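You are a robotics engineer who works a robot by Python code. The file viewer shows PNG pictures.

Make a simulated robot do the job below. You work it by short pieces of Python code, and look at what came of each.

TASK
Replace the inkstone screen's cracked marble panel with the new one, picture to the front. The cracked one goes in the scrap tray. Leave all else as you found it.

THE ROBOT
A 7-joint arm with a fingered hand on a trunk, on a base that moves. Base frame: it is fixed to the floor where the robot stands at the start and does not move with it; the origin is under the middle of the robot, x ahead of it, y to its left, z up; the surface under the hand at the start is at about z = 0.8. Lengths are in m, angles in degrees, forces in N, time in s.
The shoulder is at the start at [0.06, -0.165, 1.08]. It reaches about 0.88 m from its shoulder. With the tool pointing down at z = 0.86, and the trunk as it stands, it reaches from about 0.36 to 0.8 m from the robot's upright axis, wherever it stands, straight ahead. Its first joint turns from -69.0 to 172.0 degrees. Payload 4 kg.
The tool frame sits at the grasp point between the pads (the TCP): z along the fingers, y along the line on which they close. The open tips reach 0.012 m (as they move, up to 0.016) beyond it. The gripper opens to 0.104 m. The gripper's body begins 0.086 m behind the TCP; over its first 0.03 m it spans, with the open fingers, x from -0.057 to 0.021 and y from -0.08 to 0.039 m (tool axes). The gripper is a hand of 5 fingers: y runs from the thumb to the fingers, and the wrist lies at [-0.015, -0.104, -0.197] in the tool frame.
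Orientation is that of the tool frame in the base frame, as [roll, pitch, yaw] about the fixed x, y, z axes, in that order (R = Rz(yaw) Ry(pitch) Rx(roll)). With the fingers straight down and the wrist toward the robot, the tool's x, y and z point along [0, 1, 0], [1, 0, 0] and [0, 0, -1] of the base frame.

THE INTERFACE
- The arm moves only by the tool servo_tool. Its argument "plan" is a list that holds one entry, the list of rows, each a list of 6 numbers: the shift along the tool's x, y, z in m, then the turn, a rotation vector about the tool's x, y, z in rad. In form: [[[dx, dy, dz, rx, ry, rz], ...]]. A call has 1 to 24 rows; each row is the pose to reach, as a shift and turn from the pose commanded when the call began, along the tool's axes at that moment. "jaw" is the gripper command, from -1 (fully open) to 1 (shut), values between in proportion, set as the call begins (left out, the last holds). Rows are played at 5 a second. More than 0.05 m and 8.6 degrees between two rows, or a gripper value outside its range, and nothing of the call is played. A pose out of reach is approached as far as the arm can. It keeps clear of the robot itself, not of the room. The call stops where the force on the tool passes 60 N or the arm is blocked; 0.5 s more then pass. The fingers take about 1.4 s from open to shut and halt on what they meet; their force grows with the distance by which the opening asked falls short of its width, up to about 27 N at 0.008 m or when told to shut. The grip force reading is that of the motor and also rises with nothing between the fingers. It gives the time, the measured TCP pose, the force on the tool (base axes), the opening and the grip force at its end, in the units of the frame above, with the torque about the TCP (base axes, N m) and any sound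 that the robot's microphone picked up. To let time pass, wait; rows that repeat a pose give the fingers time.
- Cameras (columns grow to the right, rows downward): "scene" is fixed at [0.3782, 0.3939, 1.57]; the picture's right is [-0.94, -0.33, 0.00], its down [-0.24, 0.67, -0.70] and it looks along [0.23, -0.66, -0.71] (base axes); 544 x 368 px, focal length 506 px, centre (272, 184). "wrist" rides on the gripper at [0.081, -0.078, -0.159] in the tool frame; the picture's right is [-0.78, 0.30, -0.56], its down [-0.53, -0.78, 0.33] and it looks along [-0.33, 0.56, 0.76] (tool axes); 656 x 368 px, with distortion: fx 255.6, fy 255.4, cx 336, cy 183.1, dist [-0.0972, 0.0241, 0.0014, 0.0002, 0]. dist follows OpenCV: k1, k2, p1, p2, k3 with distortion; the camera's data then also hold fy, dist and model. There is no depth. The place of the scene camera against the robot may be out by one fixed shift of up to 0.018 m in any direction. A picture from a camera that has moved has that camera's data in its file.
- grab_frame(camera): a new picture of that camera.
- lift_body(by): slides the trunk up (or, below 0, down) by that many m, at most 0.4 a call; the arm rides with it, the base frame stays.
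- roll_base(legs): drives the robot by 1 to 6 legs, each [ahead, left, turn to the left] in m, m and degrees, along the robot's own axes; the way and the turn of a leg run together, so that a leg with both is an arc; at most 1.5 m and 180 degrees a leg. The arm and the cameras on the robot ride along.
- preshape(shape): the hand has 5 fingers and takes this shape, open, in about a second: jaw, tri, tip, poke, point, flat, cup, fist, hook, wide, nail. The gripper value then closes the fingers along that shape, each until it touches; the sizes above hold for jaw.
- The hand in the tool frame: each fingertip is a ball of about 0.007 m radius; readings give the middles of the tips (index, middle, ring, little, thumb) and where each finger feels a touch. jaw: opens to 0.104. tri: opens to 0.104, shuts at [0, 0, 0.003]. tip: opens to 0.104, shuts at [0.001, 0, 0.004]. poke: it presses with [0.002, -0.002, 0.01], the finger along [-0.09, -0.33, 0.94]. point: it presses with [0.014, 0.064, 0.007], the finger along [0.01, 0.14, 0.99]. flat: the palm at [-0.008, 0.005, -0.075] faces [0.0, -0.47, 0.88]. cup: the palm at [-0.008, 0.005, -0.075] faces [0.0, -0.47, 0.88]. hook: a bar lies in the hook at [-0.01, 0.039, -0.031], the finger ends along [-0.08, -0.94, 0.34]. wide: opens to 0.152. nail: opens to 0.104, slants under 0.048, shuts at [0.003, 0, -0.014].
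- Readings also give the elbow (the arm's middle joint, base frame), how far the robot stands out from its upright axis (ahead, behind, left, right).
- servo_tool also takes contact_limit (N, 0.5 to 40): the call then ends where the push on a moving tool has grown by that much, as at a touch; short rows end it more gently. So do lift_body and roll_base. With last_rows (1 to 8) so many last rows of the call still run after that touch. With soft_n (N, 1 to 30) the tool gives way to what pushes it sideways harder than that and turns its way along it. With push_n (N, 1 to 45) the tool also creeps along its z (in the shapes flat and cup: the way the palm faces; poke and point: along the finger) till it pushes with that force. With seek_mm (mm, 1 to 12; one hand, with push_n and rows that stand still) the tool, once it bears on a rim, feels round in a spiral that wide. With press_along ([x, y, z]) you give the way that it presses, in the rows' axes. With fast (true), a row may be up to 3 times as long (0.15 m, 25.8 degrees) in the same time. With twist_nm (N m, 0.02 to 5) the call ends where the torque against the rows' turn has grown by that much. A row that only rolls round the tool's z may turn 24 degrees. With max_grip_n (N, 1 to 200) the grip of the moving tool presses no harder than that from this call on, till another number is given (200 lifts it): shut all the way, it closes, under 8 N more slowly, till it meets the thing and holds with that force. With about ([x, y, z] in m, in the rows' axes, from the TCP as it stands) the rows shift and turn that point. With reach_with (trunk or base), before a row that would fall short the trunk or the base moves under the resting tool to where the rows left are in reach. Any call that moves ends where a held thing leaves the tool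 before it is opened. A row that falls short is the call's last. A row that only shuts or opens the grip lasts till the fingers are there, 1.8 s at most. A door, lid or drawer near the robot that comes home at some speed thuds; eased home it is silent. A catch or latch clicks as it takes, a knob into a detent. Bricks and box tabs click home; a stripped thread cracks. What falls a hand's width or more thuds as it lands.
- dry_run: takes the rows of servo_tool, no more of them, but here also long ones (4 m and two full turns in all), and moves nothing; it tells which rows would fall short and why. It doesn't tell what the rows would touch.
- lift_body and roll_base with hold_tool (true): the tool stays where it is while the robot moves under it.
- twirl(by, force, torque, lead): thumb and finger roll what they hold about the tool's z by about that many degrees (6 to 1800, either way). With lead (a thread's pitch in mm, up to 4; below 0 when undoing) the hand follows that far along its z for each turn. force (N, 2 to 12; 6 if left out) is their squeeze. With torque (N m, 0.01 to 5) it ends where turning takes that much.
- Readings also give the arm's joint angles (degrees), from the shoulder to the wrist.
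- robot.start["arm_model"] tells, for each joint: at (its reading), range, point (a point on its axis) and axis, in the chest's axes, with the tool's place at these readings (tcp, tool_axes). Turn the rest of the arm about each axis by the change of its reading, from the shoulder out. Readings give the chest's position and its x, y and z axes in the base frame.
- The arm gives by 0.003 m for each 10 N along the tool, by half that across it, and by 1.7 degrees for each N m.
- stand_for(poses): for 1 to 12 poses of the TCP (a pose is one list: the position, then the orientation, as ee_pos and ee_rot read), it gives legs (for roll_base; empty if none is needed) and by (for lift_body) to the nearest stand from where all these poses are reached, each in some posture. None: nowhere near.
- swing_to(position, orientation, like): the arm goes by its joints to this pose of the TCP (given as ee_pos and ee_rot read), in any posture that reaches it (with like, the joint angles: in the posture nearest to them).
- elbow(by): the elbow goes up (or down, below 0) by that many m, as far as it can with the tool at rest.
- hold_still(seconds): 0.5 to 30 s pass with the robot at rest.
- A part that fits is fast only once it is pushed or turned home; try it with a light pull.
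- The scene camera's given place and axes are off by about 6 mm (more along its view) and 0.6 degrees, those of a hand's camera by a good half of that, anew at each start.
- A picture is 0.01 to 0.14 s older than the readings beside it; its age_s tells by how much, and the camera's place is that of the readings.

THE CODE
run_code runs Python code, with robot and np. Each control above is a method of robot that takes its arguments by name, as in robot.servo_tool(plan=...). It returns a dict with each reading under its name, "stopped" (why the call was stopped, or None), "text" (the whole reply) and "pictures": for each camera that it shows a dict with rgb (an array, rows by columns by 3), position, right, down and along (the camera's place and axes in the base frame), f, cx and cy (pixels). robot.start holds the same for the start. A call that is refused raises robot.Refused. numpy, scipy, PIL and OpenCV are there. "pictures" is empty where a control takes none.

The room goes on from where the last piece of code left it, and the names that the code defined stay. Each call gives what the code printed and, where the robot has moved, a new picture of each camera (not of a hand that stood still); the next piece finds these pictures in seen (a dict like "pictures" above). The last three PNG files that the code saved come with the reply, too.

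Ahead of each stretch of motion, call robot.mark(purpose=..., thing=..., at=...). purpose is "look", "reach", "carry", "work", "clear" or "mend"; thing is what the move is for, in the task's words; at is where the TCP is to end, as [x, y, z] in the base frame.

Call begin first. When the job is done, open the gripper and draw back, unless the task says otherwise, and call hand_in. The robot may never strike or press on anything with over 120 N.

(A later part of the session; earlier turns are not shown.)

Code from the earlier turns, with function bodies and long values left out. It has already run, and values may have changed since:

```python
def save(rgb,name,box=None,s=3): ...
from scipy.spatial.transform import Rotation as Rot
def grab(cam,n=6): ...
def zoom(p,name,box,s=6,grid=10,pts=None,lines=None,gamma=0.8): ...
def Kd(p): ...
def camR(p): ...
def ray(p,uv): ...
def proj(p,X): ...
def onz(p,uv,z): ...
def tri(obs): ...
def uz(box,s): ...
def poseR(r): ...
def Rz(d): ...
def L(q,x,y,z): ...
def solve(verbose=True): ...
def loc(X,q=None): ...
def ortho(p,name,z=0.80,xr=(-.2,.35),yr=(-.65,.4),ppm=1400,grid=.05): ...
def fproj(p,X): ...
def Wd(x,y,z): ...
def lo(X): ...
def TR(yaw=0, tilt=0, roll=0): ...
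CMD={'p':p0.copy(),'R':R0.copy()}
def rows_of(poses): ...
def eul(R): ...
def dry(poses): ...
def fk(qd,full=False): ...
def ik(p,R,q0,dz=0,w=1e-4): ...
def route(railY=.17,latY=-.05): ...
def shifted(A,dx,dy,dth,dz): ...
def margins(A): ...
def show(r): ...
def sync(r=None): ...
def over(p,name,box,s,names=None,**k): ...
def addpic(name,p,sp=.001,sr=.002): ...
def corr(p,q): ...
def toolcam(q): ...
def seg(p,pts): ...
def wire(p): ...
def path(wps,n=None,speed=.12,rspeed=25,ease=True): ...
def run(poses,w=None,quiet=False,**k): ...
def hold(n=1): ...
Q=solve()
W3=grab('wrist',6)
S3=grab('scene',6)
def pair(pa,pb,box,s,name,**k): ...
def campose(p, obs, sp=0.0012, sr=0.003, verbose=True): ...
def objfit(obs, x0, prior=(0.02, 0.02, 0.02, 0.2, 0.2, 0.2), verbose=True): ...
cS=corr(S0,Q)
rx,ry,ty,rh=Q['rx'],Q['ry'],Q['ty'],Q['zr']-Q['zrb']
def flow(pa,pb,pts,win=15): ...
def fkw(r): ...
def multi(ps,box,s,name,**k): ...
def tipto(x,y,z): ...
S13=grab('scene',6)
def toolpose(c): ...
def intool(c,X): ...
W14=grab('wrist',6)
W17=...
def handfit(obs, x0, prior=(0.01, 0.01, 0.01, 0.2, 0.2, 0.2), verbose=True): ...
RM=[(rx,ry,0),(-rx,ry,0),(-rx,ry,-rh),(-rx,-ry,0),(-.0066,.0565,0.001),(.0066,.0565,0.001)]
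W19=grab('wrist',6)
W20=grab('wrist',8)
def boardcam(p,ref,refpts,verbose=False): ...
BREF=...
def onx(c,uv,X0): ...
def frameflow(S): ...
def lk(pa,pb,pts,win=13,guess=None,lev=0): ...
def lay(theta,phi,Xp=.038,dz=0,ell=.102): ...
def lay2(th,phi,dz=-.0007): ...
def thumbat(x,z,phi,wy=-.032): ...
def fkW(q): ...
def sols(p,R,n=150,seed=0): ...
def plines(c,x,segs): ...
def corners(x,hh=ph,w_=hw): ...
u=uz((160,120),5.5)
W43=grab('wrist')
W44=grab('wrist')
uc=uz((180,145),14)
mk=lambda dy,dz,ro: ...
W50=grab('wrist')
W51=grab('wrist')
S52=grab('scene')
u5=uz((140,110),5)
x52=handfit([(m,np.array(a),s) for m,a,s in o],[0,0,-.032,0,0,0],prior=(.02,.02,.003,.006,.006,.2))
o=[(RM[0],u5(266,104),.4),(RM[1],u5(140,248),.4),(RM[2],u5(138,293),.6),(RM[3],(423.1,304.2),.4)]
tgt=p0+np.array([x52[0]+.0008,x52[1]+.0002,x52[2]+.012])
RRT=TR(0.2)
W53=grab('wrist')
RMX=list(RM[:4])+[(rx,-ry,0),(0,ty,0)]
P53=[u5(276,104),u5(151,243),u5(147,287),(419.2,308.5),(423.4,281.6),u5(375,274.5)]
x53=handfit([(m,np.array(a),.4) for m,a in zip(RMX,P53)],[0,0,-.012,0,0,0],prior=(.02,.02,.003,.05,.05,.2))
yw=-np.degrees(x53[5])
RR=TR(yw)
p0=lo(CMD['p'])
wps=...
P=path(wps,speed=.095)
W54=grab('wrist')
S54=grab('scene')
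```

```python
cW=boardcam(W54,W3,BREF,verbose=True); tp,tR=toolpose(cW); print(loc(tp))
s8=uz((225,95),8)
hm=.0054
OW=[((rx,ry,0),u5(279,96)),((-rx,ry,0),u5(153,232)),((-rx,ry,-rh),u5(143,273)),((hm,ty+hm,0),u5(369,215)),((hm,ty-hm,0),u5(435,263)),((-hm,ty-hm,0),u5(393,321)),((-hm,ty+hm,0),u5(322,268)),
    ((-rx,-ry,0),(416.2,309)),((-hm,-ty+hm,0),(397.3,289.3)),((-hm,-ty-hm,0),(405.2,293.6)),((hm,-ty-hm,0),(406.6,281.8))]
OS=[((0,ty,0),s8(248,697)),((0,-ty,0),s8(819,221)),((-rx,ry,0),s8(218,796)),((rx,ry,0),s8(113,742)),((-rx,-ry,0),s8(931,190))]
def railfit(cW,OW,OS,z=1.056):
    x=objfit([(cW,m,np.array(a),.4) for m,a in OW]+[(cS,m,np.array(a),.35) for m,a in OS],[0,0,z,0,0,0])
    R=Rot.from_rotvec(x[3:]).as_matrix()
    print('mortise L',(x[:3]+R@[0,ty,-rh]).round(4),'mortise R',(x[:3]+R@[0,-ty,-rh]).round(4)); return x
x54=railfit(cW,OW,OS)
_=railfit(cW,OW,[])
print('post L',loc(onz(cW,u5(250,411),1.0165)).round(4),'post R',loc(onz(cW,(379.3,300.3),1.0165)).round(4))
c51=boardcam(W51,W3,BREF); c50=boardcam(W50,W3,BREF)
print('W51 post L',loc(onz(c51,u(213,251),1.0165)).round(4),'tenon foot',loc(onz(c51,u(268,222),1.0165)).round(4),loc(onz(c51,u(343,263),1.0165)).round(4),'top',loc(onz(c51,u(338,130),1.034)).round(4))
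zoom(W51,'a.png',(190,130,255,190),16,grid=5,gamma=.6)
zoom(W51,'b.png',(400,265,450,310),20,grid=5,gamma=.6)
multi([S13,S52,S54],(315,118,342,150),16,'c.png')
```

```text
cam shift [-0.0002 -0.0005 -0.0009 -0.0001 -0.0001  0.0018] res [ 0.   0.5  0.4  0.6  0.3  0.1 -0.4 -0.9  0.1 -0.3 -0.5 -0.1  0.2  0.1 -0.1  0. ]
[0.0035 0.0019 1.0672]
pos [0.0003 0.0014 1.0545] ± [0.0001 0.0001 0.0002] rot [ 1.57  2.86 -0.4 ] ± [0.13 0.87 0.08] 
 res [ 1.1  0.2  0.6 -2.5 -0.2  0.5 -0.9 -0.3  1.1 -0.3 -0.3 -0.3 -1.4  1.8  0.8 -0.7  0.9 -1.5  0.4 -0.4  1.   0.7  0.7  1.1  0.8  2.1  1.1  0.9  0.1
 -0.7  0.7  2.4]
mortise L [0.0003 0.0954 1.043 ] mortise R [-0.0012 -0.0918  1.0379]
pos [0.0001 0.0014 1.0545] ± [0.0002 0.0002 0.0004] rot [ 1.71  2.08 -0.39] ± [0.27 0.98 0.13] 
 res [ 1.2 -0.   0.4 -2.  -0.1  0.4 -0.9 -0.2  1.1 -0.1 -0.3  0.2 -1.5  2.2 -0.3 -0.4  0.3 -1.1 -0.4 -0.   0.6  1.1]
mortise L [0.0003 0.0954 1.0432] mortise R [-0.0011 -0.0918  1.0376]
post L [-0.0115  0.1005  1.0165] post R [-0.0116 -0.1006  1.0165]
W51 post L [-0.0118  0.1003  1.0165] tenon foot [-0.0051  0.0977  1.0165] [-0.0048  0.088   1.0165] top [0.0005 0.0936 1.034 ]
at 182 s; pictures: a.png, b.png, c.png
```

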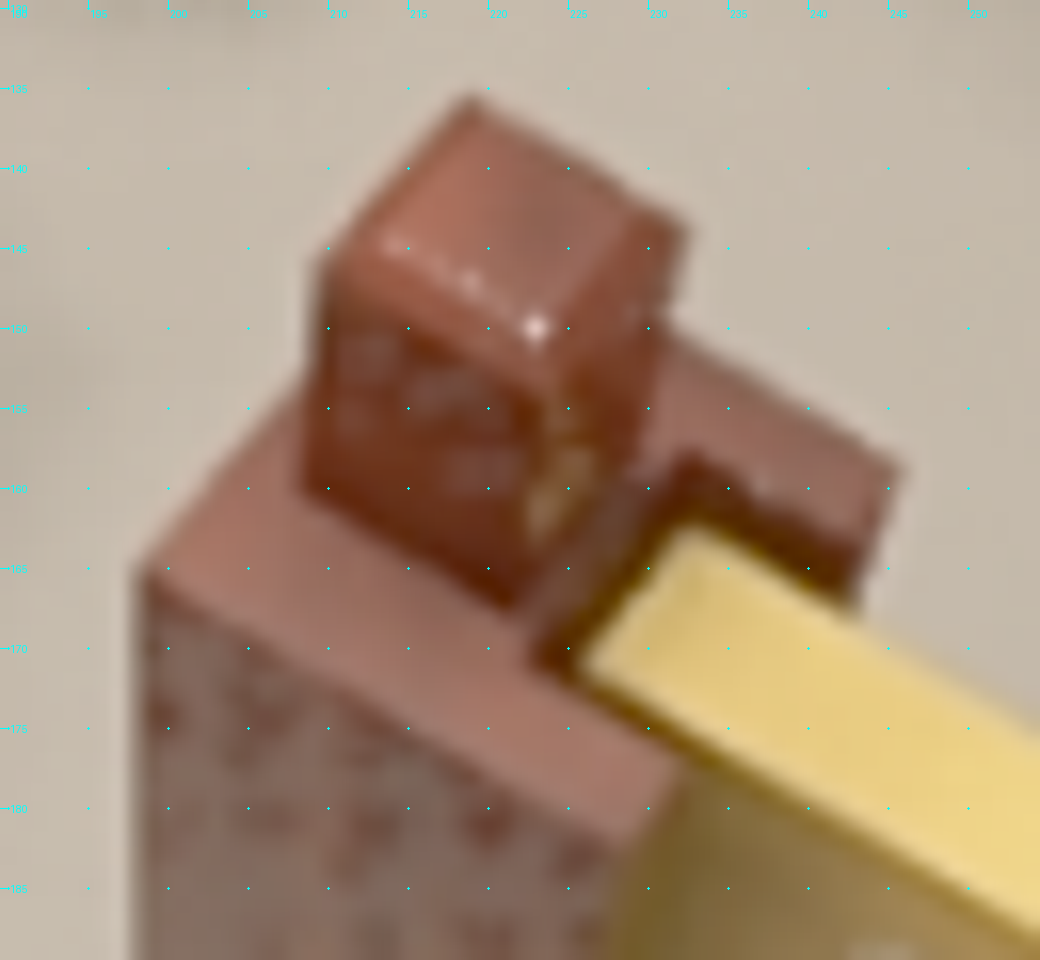

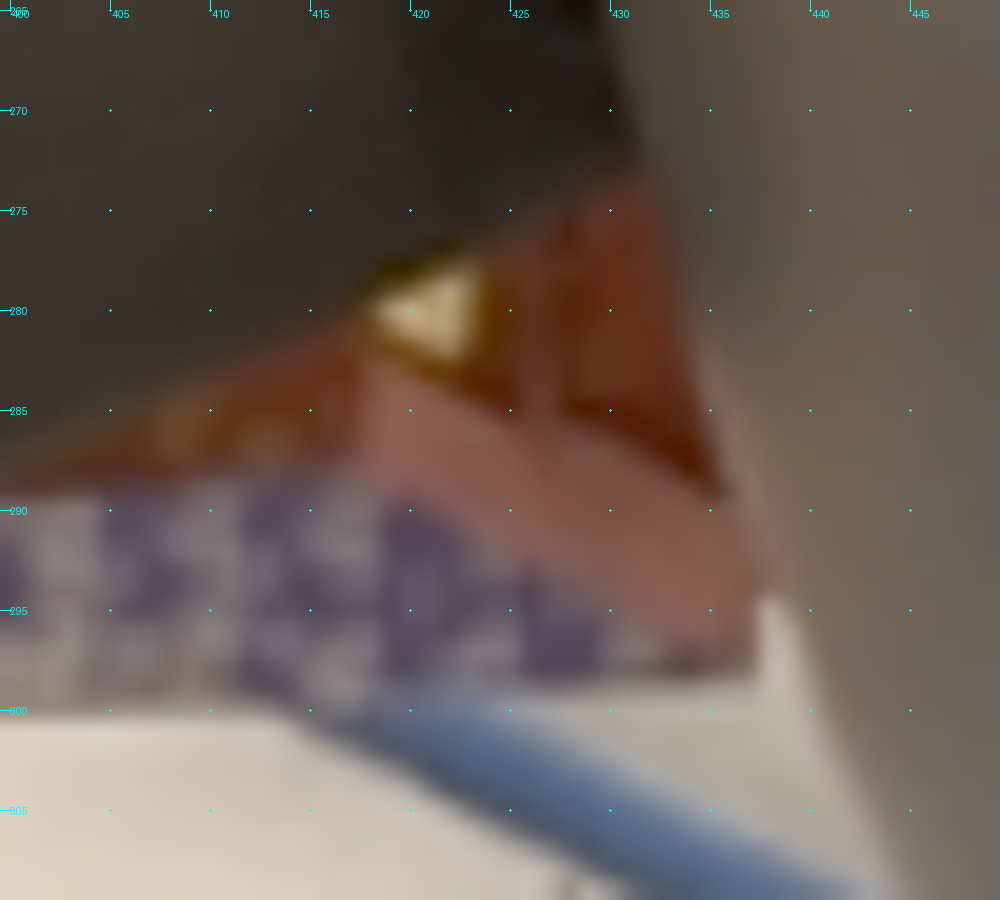

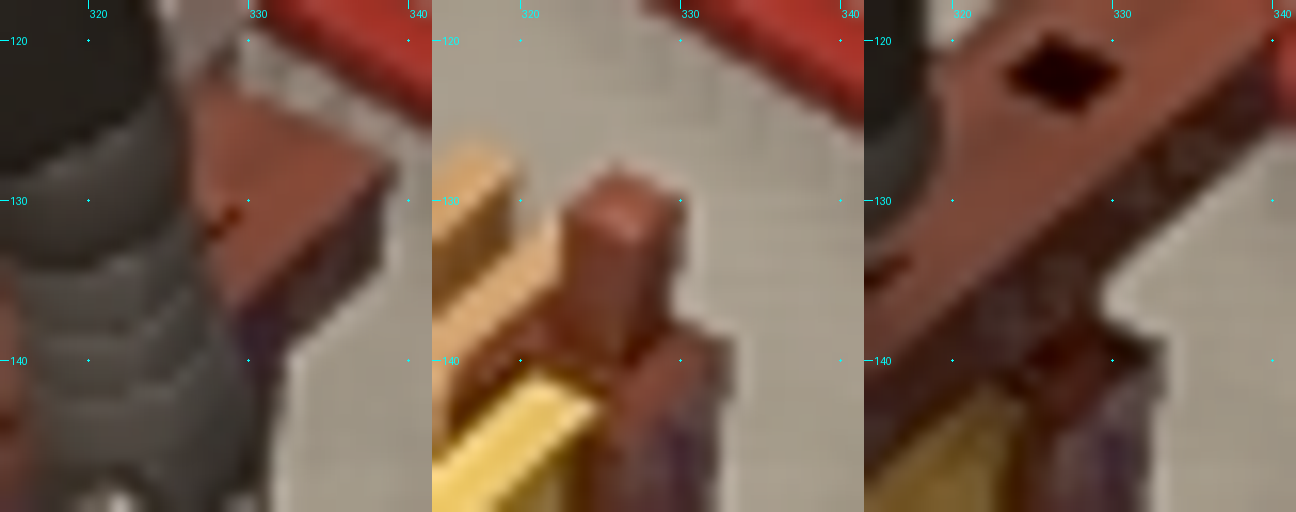

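```python
for n,p,z in [('footFL',(208.2,160.3),1.0165),('footFR',(222,168),1.0165),('postFO',(197.8,165.3),1.0165),('postBI',(246,158.6),1.0165),('postFI',(229,182.2),1.0165),('top',(221,143.4),1.034),('shoulderBR',(232.6,143.6),1.032),('shoulderFL',(209,146),1.032),('R foot',(427.5,285),1.0165),('R post',(437.2,298.3),1.0165)]:
    print(n,loc(onz(c51,p,z)).round(4))
print('scene R top',loc(onz(cS,(326.2,130.2),1.034)).round(4))
c43=boardcam(W43,W3,BREF); c44=boardcam(W44,W3,BREF)
# tenon top centre from several wrist views (frame moved ~0.6 mm to the right between 44 and 51)
print('43/44/51',loc(onz(c43,uz((175,155),14)(462,335),1.034)).round(4),loc(onz(c44,uc(455,325),1.034)).round(4))
X,e=tri([(c51,(221,143.4)),(cS,(257.6,193.3))]); print(loc(X).round(4),np.round(e,4))
# same fit on the seated rail of W14
c14=boardcam(W14,W3,BREF,verbose=True)
OW14=[((rx,ry,0),u5(266,104)),((-rx,ry,0),u5(140,248)),((-rx,ry,-rh),u5(138,293)),((-rx,-ry,0),(423.1,304.2)),((-hm,ty-hm,0),u5(387,327)),((-hm,ty+hm,0),u5(310,278)),((-hm,-ty+hm,0),(403.3,284.6)),((-hm,-ty-hm,0),(412,289))]
_=railfit(c14,OW14,[],z=1.031)
c20=boardcam(W20,W3,BREF); um=uz((192,148),10)
for n,p,z in [('footFL',um(103,301),1.0165),('footFR',um(228,372),1.0165),('postFO',um(12,352),1.0165),('postBI',um(445,277),1.0165),('top',um(248,175),1.034)]:
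    print('W20',n,loc(onz(c20,p,z)).round(4))
```

```text
footFL [-0.0054  0.0975  1.0165]
footFR [-0.0051  0.0876  1.0165]
postFO [-0.012   0.1005  1.0165]
postBI [0.0101 0.0789 1.0165]
postFI [-0.0113  0.0786  1.0165]
top [0.0003 0.0934 1.034 ]
shoulderBR [0.0056 0.0885 1.032 ]
shoulderFL [-0.0043  0.0984  1.032 ]
R foot [-0.0054 -0.0895  1.0165]
R post [-0.0115 -0.1014  1.0165]
scene R top [ 0.0012 -0.0946  1.034 ]
43/44/51 [-0.      0.0947  1.034 ] [0.0003 0.0945 1.034 ]
[-0.0003  0.0934  1.0337] [0.0007 0.0007]
cam shift [-0.0005 -0.0003 -0.0017  0.0011  0.0007  0.0009] res [ 0.   0.4  0.2  0.5  0.3  0.3 -0.4 -0.6  0.2 -0.3 -0.4 -0.1  0.1  0.  -0.3 -0.1]
pos [0.0009 0.0003 1.0323] ± [0.0002 0.0002 0.0004] rot [0.06 0.2  0.08] ± [0.31 1.09 0.14] 
 res [ 0.1  0.4  0.7 -1.4 -0.4 -1.7  0.4 -0.3 -0.6  0.8 -0.1  2.2  0.8 -0.2 -0.9  0.1]
mortise L [0.0007 0.094  1.0182] mortise R [ 0.001  -0.0932  1.018 ]
W20 footFL [-0.004   0.0985  1.0165]
W20 footFR [-0.0038  0.0889  1.0165]
W20 postFO [-0.0105  0.1012  1.0165]
W20 postBI [0.0113 0.0802 1.0165]
W20 top [0.0017 0.0945 1.034 ]
at 182 s; pictures: none, as the robot has not moved
```

```python
def correct(x,tp,tgt,pitchgain=.7,m=(0,0,-rh)):
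    # new commanded pose so that the part's point m goes to tgt (Q frame) and the part is square
    rv=x[3:].copy(); rv[1]*=pitchgain
    dR=Rot.from_rotvec(-rv).as_matrix()
    pm=x[:3]+Rot.from_rotvec(x[3:]).as_matrix()@np.array(m)
    t=loc(tp); d=np.array(tgt)-(t+dR@(pm-t))
    Rq=Rz(Q['psi'])
    print('shift',d.round(4),'turn',np.degrees(-rv).round(2))
    return CMD['p']+Rq@d, Rq@dR@Rq.T@CMD['R']
pn,Rn=correct(x54,tp,(-.0005,-.0004,1.0365))
r=run(path([(pn,Rn)],n=5))
W55=grab('wrist'); S55=grab('scene')
zoom(W55,'a.png',(140,110,360,270),5,grid=0)
zoom(W55,'c.png',(365,265,440,320),14,grid=5)
zoom(S55,'b.png',(225,95,355,215),8,grid=0)
cW=boardcam(W55,W3,BREF,verbose=True); tp,tR=toolpose(cW); print(loc(tp))
dW=lk(W54,W55,[a for _,a in OW],7); print(dW.round(1))
```

```text
shift [-0.001  -0.0014 -0.0038] turn [-1.57 -2.    0.4 ]
t 183.3 stopped: None | loc [0.0026 0.0004 1.0646] rot [-1.77 -1.63  1.91] | F [ 0.3 -0.3 -1.5] T [-0.016  0.047  0.02 ] | w 0.0081 g 10.2
     fingertips: [[0.0094, 0.0112, 0.0037], [-0.0096, 0.0096, 0.0047], [-0.0253, -0.0047, -0.0653], [-0.0367, -0.0063, -0.0716], [0.0001, -0.0128, 0.0029]]
     touch: [[0.0093, 0.0064, 0.004], [-0.0079, 0.0055, 0.004], -, -, [-0.0001, -0.0077, 0.004]]
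     joint angles: [-14.3, 120.2, 24.8, 102.4, 92.1, -63.3, 45.6]
     joints allow a turn about the tool's z of: [110.0, -130.0]
     chest position: [0.0027, 0.1958, 1.0777]
     cmd [ 0.001  -0.0009  1.0662]
cam shift [-0.0009 -0.0003 -0.0011  0.001   0.0018 -0.0005] res [ 0.1  0.4  0.5  0.5  0.1  0.3 -0.7 -0.4  0.3 -0.3 -0.6 -0.2  0.3 -0.1 -0.2 -0. ]
[0.0022 0.0006 1.0639]
[[  0.   -0. ]
 [  0.1   0.2]
 [  0.1   0. ]
 [  0.1  -0.1]
 [  0.   -0.1]
 [-45.5 -20.6]
 [ 14.4   7.5]
 [ -0.1   0.3]
 [ -0.    0. ]
 [ -0.1  -0.1]
 [ -0.1   0. ]]
at 183 s; pictures: scene, wrist, a.png, c.png, b.png
```

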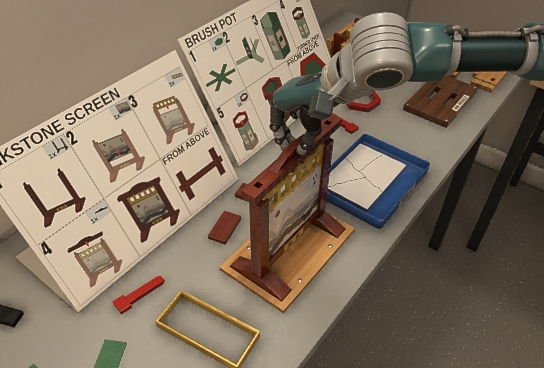

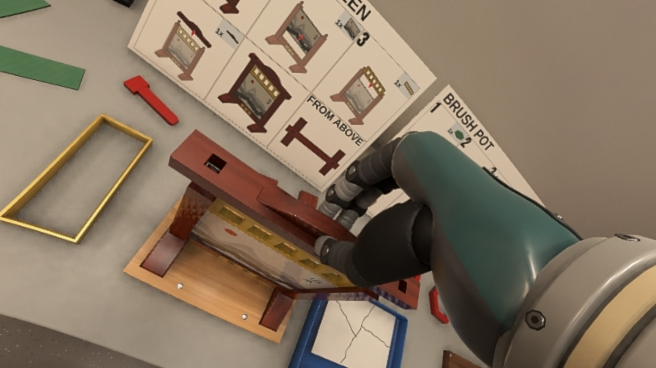

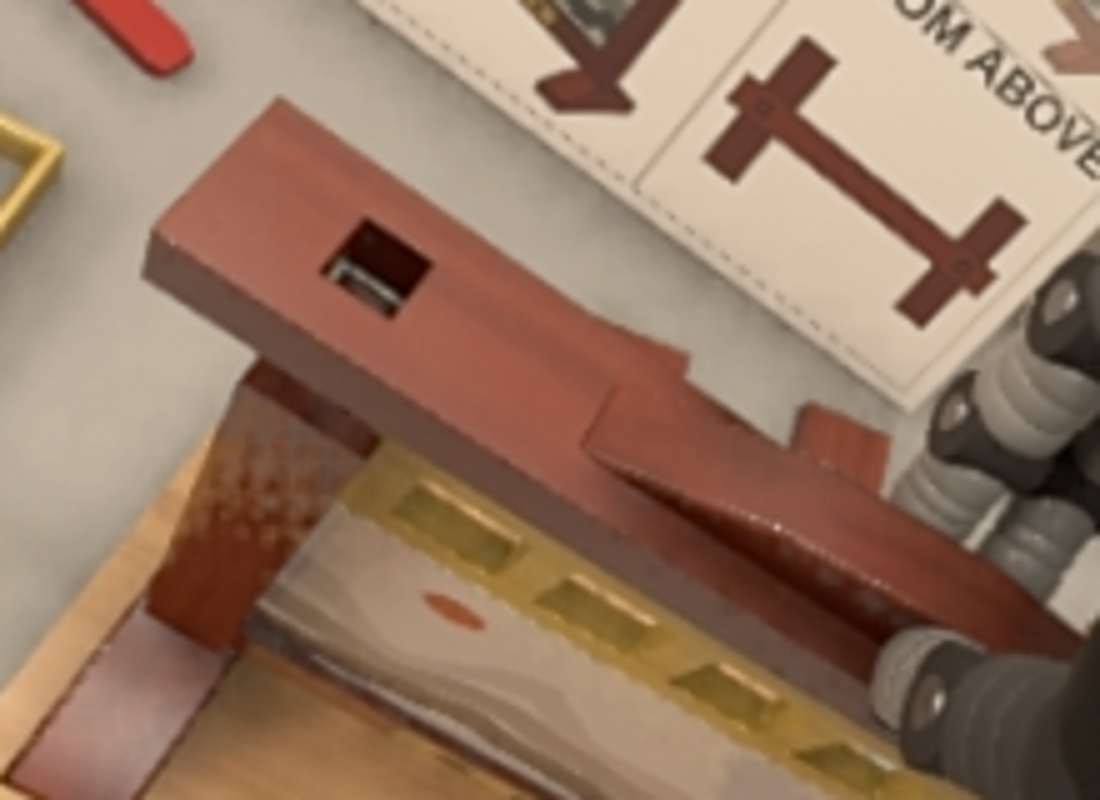

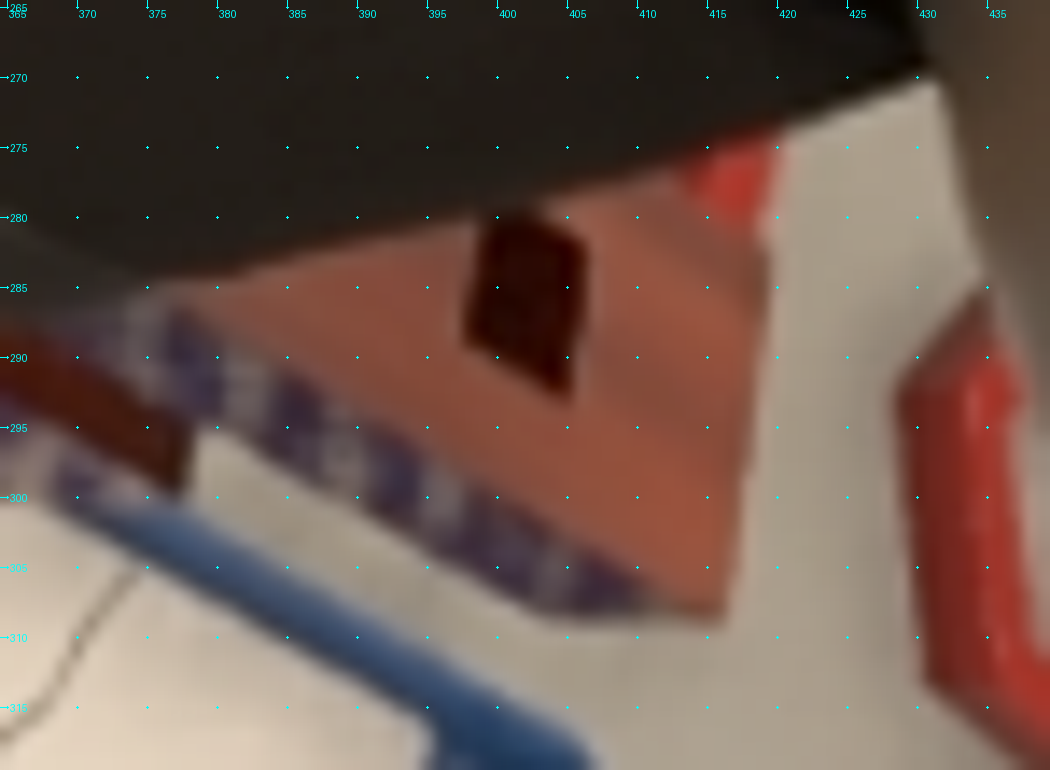

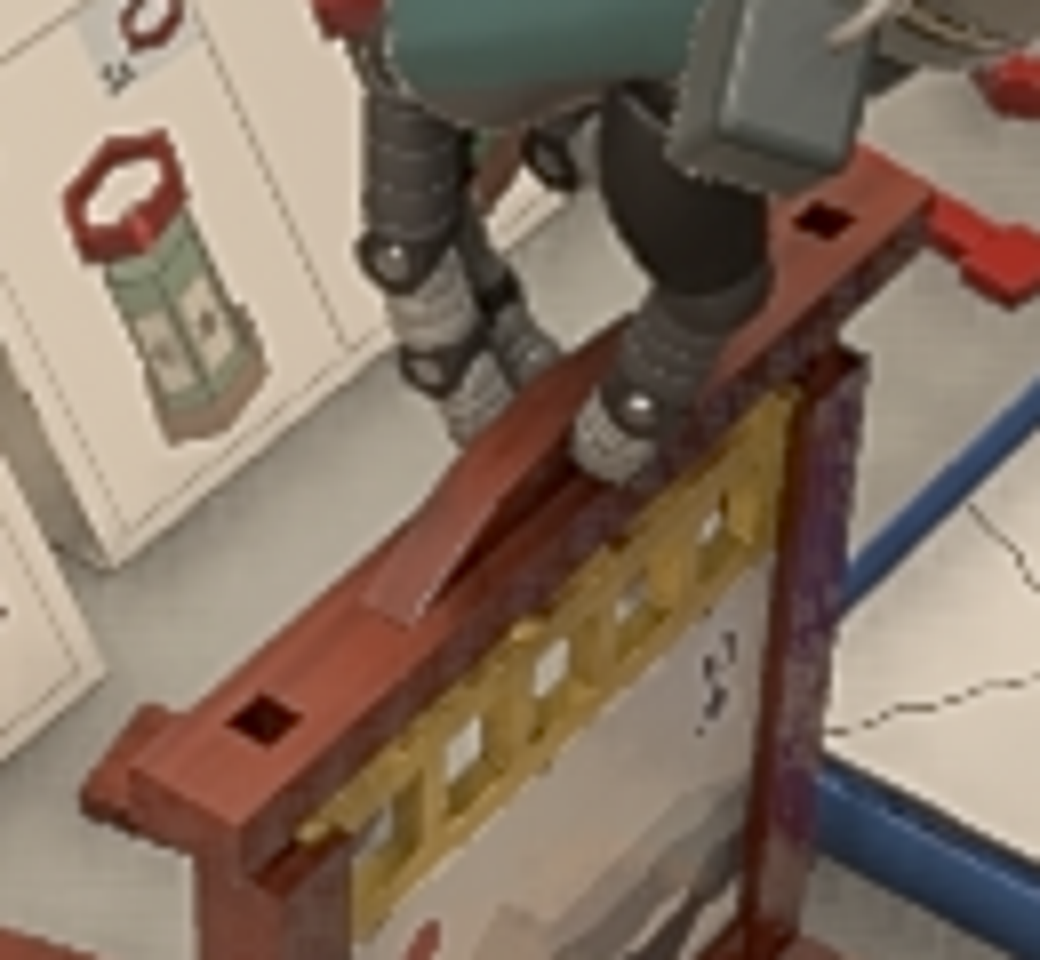

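```python
OS55=[((0,ty,0),s8(264,720)),((0,-ty,0),s8(823,221)),((-rx,ry,0),s8(236,826)),((rx,ry,0),s8(128,770)),((-rx,-ry,0),s8(934,191))]
x55=railfit(cW,OW,OS55)
_=railfit(cW,OW,[])
print('post L',loc(onz(cW,u5(240,382),1.0165)).round(4),'post R',loc(onz(cW,(377.6,300.2),1.0165)).round(4))
ten=[L(Q,-.0004+a*.0038,.0932+b*.0038,1.034) for a,b in((1,1),(1,-1),(-1,-1),(-1,1),(1,1))]
zoom(W55,'a.png',(198,147,232,181),26,grid=0,gamma=.5,lines=[proj(cW,ten)])
```

```text
pos [-0.0005 -0.0002  1.051 ] ± [0.0001 0.0001 0.0002] rot [-0.03  0.96  0.23] ± [0.13 0.88 0.08] 
 res [ 1.2  0.5  0.7 -2.3  0.1  0.5 -1.  -0.1  0.9 -0.2 -0.5 -0.2 -1.6  1.9  0.5 -0.5  0.6 -1.4  0.1 -0.3  0.9  0.8 -0.   1.3  0.4  1.8  0.5  0.2  0.3
 -1.6  0.4  1.3]
mortise L [-0.0012  0.0934  1.0368] mortise R [-0.0004 -0.0938  1.0369]
pos [-0.0007 -0.0003  1.0512] ± [0.0002 0.0001 0.0004] rot [0.23 0.43 0.32] ± [0.27 0.98 0.14] 
 res [ 1.2 -0.   0.4 -2.  -0.1  0.4 -0.9 -0.2  1.1 -0.1 -0.3  0.2 -1.5  2.2 -0.3 -0.4  0.3 -1.1 -0.4 -0.   0.6  1.1]
mortise L [-0.0013  0.0933  1.0374] mortise R [-0.0003 -0.0939  1.0367]
post L [-0.0117  0.1008  1.0165] post R [-0.0113 -0.1002  1.0165]
at 183 s; pictures: a.png
```

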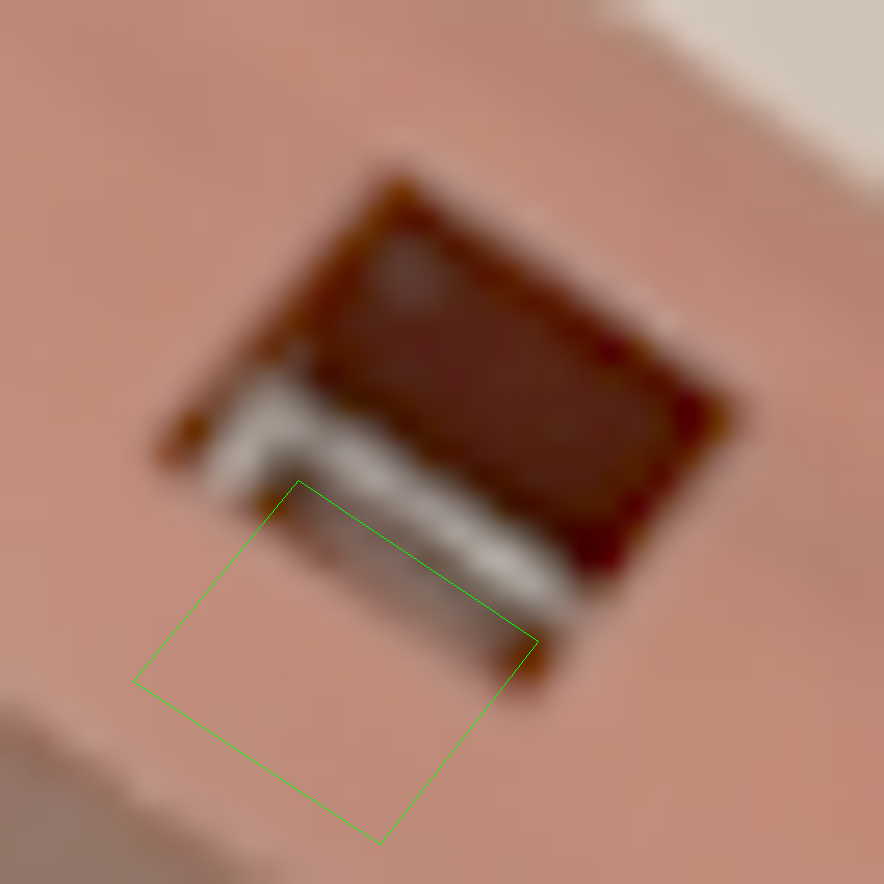

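```python
pn,Rn=correct(x55,tp,(-.0004,.0000,1.0355),pitchgain=.4)
P=[(pn,Rn)]+[(pn-np.array([0,0,dz]),Rn) for dz in np.linspace(.0015,.0195,11)]
r=run(P,contact_limit=4)
print(r['text'])
W56=grab('wrist'); S56=grab('scene')
zoom(W56,'a.png',(140,110,360,270),5,grid=0)
zoom(W56,'c.png',(365,265,440,320),14,grid=5)
zoom(S56,'b.png',(225,95,355,215),8,grid=0)
cW=boardcam(W56,W3,BREF,verbose=True); tp,tR=toolpose(cW); print(loc(tp))
```

```text
shift [ 0.0002  0.0002 -0.0013] turn [ 0.03 -0.39 -0.23]
t 185.9 stopped: None | loc [0.0015 0.001  1.0454] rot [-1.67 -2.32  1.42] | F [ 0.8 -0.5  1.9] T [-0.006 -0.013  0.03 ] | w 0.0081 g 10.4
     fingertips: [[0.0094, 0.0112, 0.0037], [-0.0096, 0.0096, 0.0047], [-0.0248, -0.0054, -0.0656], [-0.0367, -0.0063, -0.0716], [0.0001, -0.0128, 0.0029]]
     touch: [[0.0083, 0.0066, 0.0039], [-0.0096, 0.0059, 0.0038], -, -, [-0.0004, -0.0088, 0.0031]]
     joint angles: [-14.8, 119.0, 23.2, 104.8, 88.7, -61.5, 48.6]
     joints allow a turn about the tool's z of: [120.0, -140.0]
     chest position: [0.0027, 0.196, 1.0778]
     cmd [ 0.0012 -0.0007  1.0454]
t: 185.9
ee_pos: [0.532, -0.1731, 1.0454]
ee_rot: [177.7, 1.7, 72.7]
wrist_force: [0.6, -0.7, 1.9]
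wrist_torque: [-0.01, -0.01, 0.03]
gripper_width: 0.0081
gripper_force: 10.4
shape: tri
fingertips: [[0.0094, 0.0112, 0.0037], [-0.0096, 0.0096, 0.0047], [-0.0248, -0.0054, -0.0656], [-0.0367, -0.0063, -0.0716], [0.0001, -0.0128, 0.0029]]
touch: [[0.0083, 0.0066, 0.0039], [-0.0096, 0.0059, 0.0038], -, -, [-0.0004, -0.0088, 0.0031]]
joint angles: [-14.8, 119.0, 23.2, 104.8, 88.7, -61.5, 48.6]
elbow: [0.1226, -0.2584, 1.2397]
joints allow a turn about the tool's z of: [120.0, -140.0]
trunk travel left (down, up): [-0.572, 0.338]
robot x, y, heading: [-0.0034, 0.2002, -0.0]
stands out: [0.579, 0.24, 0.24, 0.541]
chest position: [0.0027, 0.196, 1.0778]
chest axes: [[1.0, -0.0019, -0.0017], [0.0019, 1.0, 0.0037], [0.0017, -0.0037, 1.0]]
cam shift [ 0.0001 -0.0005 -0.0007 -0.0001 -0.0006  0.    ] res [-0.   0.4  0.4  0.5  0.2  0.2 -0.5 -0.5  0.3 -0.3 -0.5 -0.3  0.4  0.1 -0.2 -0.1]
[0.0017 0.0006 1.0444]
at 186 s; pictures: scene, wrist, a.png, c.png, b.png
```

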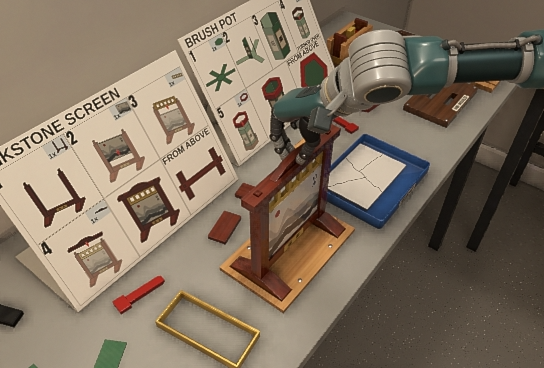

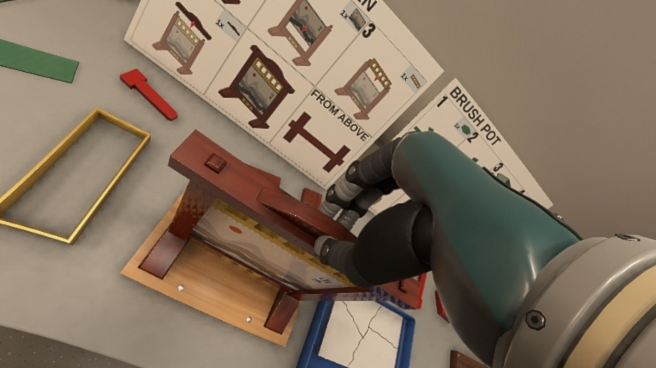

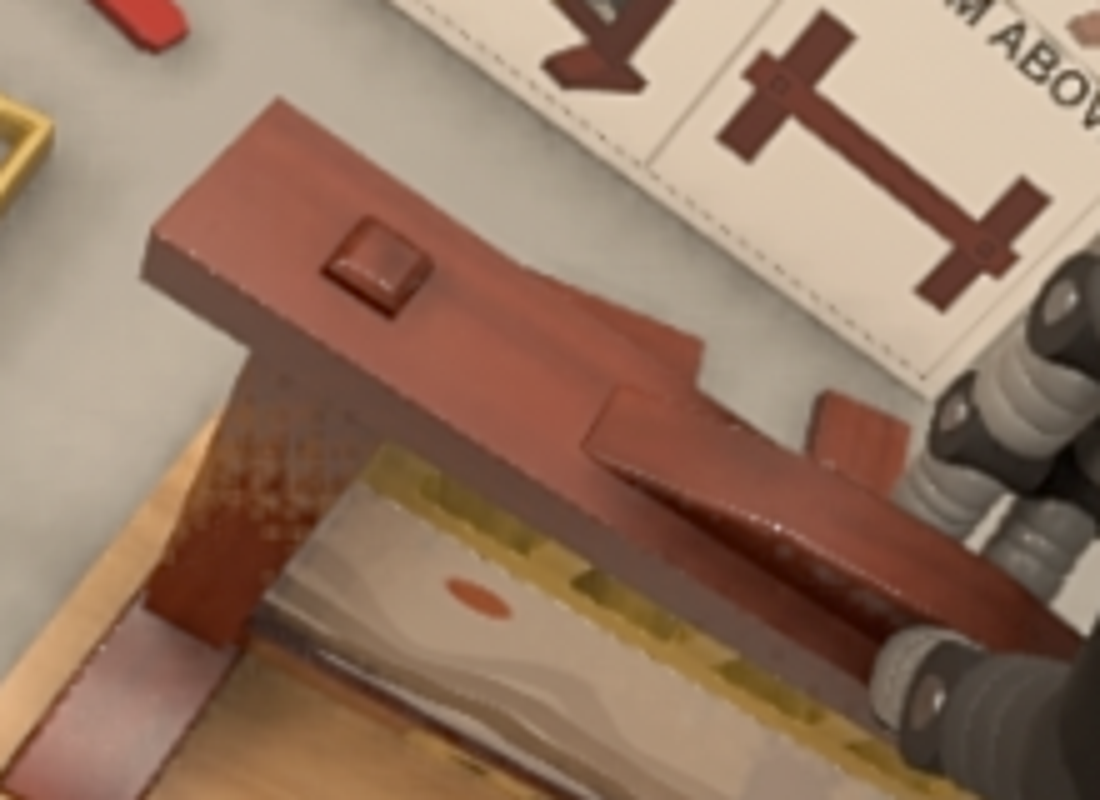

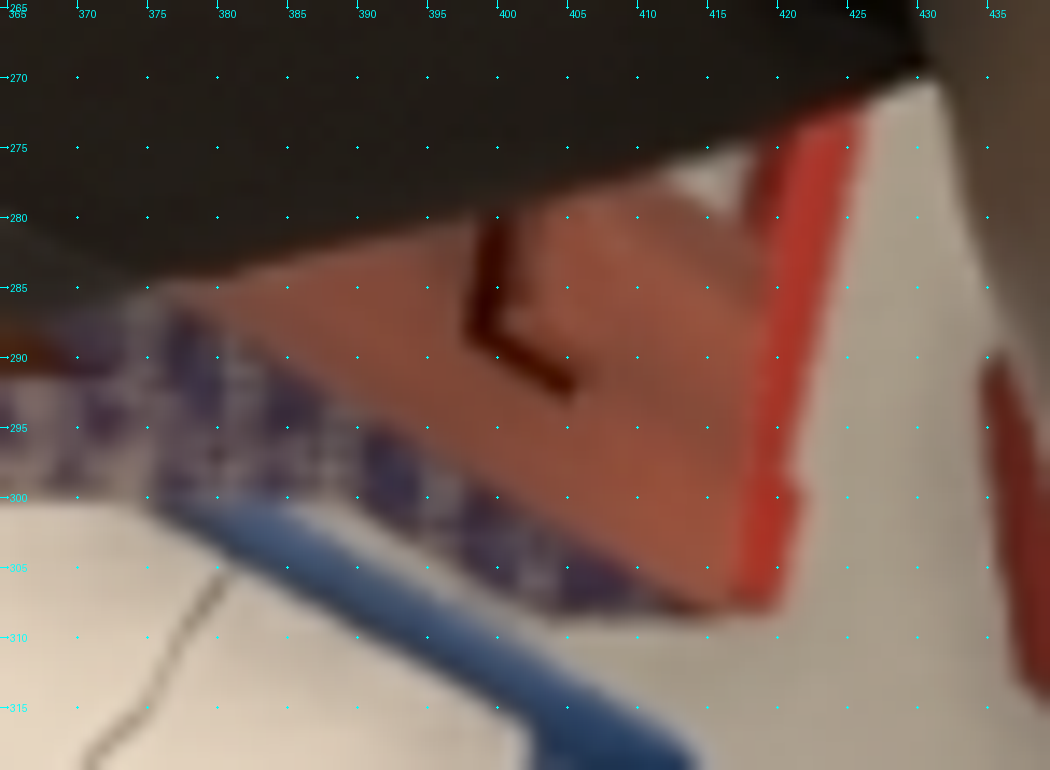

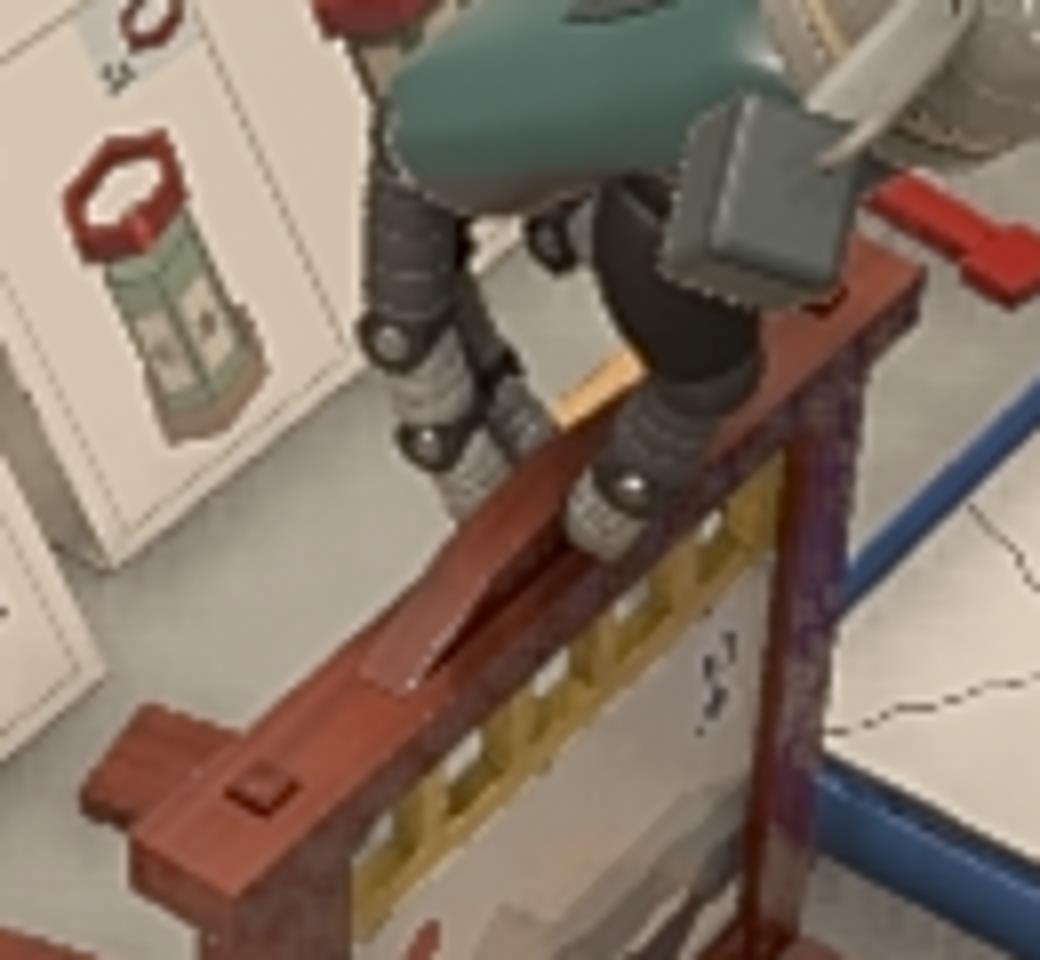

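```python
pc=CMD['p'].copy(); Rc=CMD['R'].copy()
robot.mark(purpose='work',thing='top rail',at=(pc-[0,0,.003]).tolist())
r=run([(pc-np.array([0,0,dz]),Rc) for dz in (.001,.002,.003,.004,.005)],contact_limit=9)
print(r['text'])
W57=grab('wrist'); S57=grab('scene')
cW=boardcam(W57,W3,BREF,verbose=True); tp,tR=toolpose(cW); print(loc(tp))
print(flow(S56,S57,[s8(235,893),s8(132,843),s8(262,788),s8(921,270)],9).round(2))
multi([W14,W56,W57],(196,145,232,181),14,'a.png')
multi([S3,S13,S57],(235,180,275,220),12,'b.png')
```

```text
t 187.3 stopped: None | loc [0.0016 0.0005 1.0446] rot [-1.77 -2.62  1.52] | F [ 0.7 -1.5  9.6] T [-0.032 -0.     0.03 ] | w 0.008 g 10.2
     fingertips: [[0.0094, 0.0112, 0.0037], [-0.0091, 0.0103, 0.0042], [-0.0248, -0.0054, -0.0656], [-0.0367, -0.0063, -0.0716], [0.0001, -0.0128, 0.0029]]
     touch: [[0.0083, 0.0065, 0.0045], [-0.0085, 0.006, 0.0041], -, -, [-0.0002, -0.0069, 0.0033]]
     joint angles: [-15.0, 118.9, 23.2, 104.8, 88.2, -61.1, 48.8]
     joints allow a turn about the tool's z of: [120.0, -140.0]
     chest position: [0.0006, 0.1967, 1.077]
     cmd [ 0.0012 -0.0007  1.0404]
t: 187.3
ee_pos: [0.532, -0.1736, 1.0446]
ee_rot: [177.4, 1.8, 72.8]
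wrist_force: [0.2, -1.6, 9.6]
wrist_torque: [-0.03, 0.01, 0.03]
gripper_width: 0.008
gripper_force: 10.2
shape: tri
fingertips: [[0.0094, 0.0112, 0.0037], [-0.0091, 0.0103, 0.0042], [-0.0248, -0.0054, -0.0656], [-0.0367, -0.0063, -0.0716], [0.0001, -0.0128, 0.0029]]
touch: [[0.0083, 0.0065, 0.0045], [-0.0085, 0.006, 0.0041], -, -, [-0.0002, -0.0069, 0.0033]]
joint angles: [-15.0, 118.9, 23.2, 104.8, 88.2, -61.1, 48.8]
elbow: [0.1216, -0.2572, 1.237]
joints allow a turn about the tool's z of: [120.0, -140.0]
trunk travel left (down, up): [-0.572, 0.338]
robot x, y, heading: [-0.0035, 0.2002, -0.0]
stands out: [0.579, 0.24, 0.24, 0.541]
chest position: [0.0006, 0.1967, 1.077]
chest axes: [[1.0, -0.002, -0.0006], [0.002, 1.0, 0.0032], [0.0006, -0.0032, 1.0]]
cam shift [-0.0005 -0.0005 -0.0008  0.0001  0.0008  0.0006] res [ 0.1  0.4  0.4  0.5  0.2  0.3 -0.6 -0.4  0.3 -0.3 -0.6 -0.3  0.4 -0.  -0.2 -0.1]
[0.0022 0.0007 1.0431]
[[-0.01  0.02]
 [ 0.01  0.02]
 [-0.01 -0.  ]
 [ 0.    0.01]]
at 187 s; pictures: scene, wrist, a.png, b.png
```

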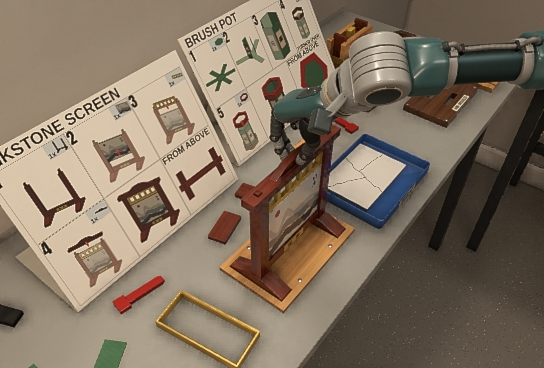

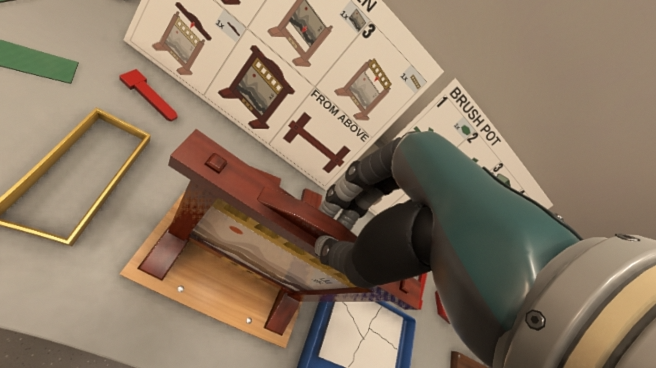

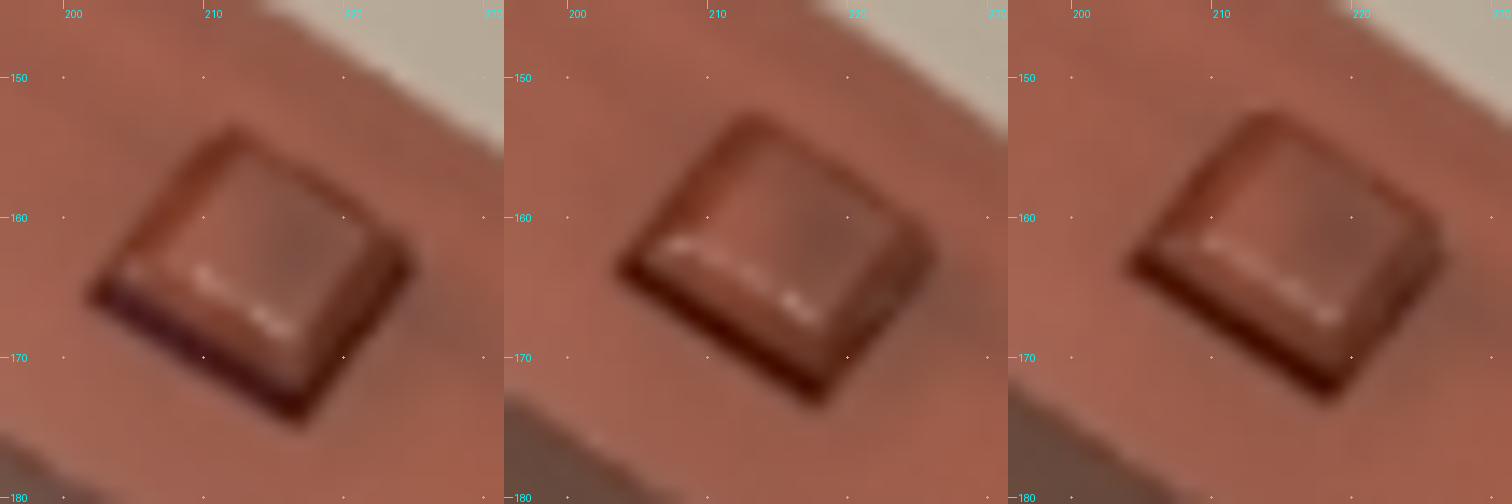

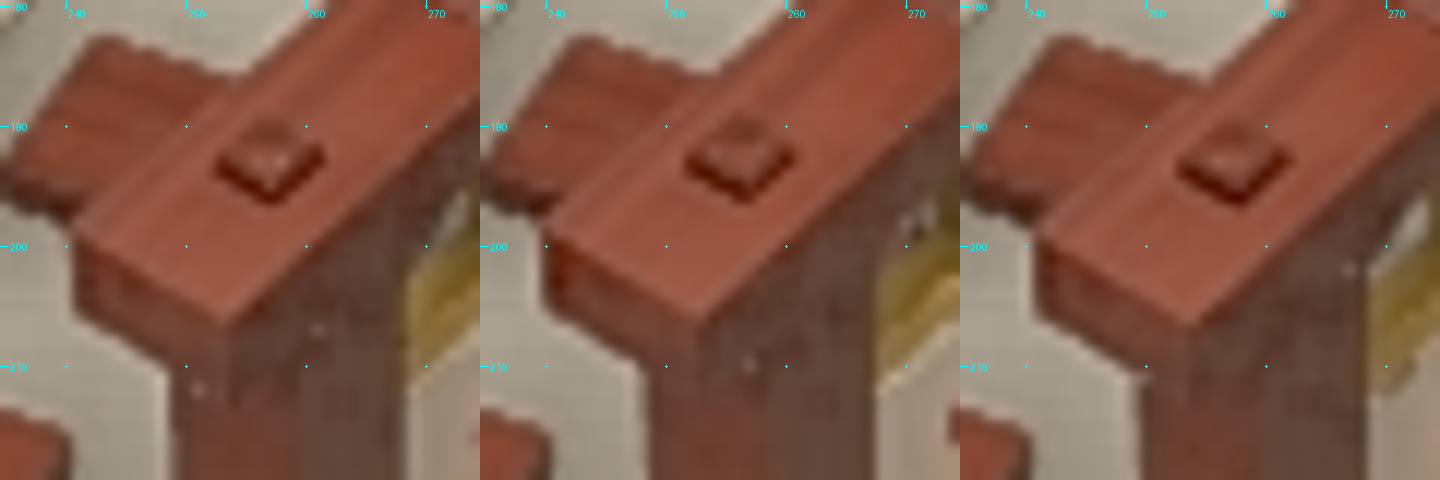

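```python
pc=CMD['p'].copy(); Rc=CMD['R'].copy()
end=Wd(-.14,-.02,1.11)
robot.mark(purpose='clear',thing='top rail',at=end.tolist())
r=run([(pc+np.array([0,0,dz]),Rc) for dz in (.003,.0048,.005)],w=.05)
p0=lo(CMD['p'])
P=path([(Wd(p0[0],p0[1],1.075),Rc),(Wd(-.04,-.005,1.105),TR(.5)),(end,TR())],speed=.13)
dry(P)
r=run(P)
W58=grab('wrist'); S58=grab('scene')
zoom(S58,'a.png',(200,90,440,330),4.5,grid=0)
zoom(S3,'b.png',(200,90,440,330),4.5,grid=0)
zoom(W58,'c.png',(100,0,500,368),2.8,grid=0)
```

```text
t 188.3 stopped: None | loc [0.002  0.0004 1.0445] rot [-1.77 -2.12  1.52] | F [ 0.3  0.5 -0.3] T [-0.003  0.009  0.03 ] | w 0.0247 g 0.0
     fingertips: [[0.0082, 0.0208, 0.0042], [-0.0084, 0.0213, 0.0046], [-0.0246, -0.0067, -0.0643], [-0.0368, -0.0076, -0.0692], [0.0001, -0.0229, 0.0025]]
     joint angles: [-15.0, 119.1, 23.2, 104.7, 88.7, -61.4, 48.6]
     joints allow a turn about the tool's z of: [120.0, -140.0]
     chest position: [0.0021, 0.1969, 1.0773]
     cmd [ 0.0012 -0.0007  1.0454]
every row is in reach
fingertips at the last pose, as now bent (base frame): [[0.421, -0.146, 1.105], [0.415, -0.163, 1.105], [0.379, -0.168, 1.171], [0.373, -0.179, 1.176], [0.366, -0.137, 1.106]]
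t 190.8 stopped: None | loc [-0.1394 -0.018   1.1092] rot [-0.2   0.1   0.18] | F [-0.7  0.1 -0.3] T [0.032 0.    0.01 ] | w 0.0496 g 0.0
     fingertips: [[0.0094, 0.0317, 0.0037], [-0.0092, 0.032, 0.0044], [-0.0246, -0.0075, -0.0545], [-0.0359, -0.0083, -0.062], [0.0004, -0.0331, 0.0037]]
     joint angles: [17.1, 105.8, 20.2, 120.9, 94.3, -89.8, 50.6]
     joints allow a turn about the tool's z of: [120.0, -170.0]
     chest position: [0.0011, 0.1963, 1.078]
     cmd [-0.14 -0.02  1.11]
at 191 s; pictures: scene, wrist, a.png, b.png, c.png
```

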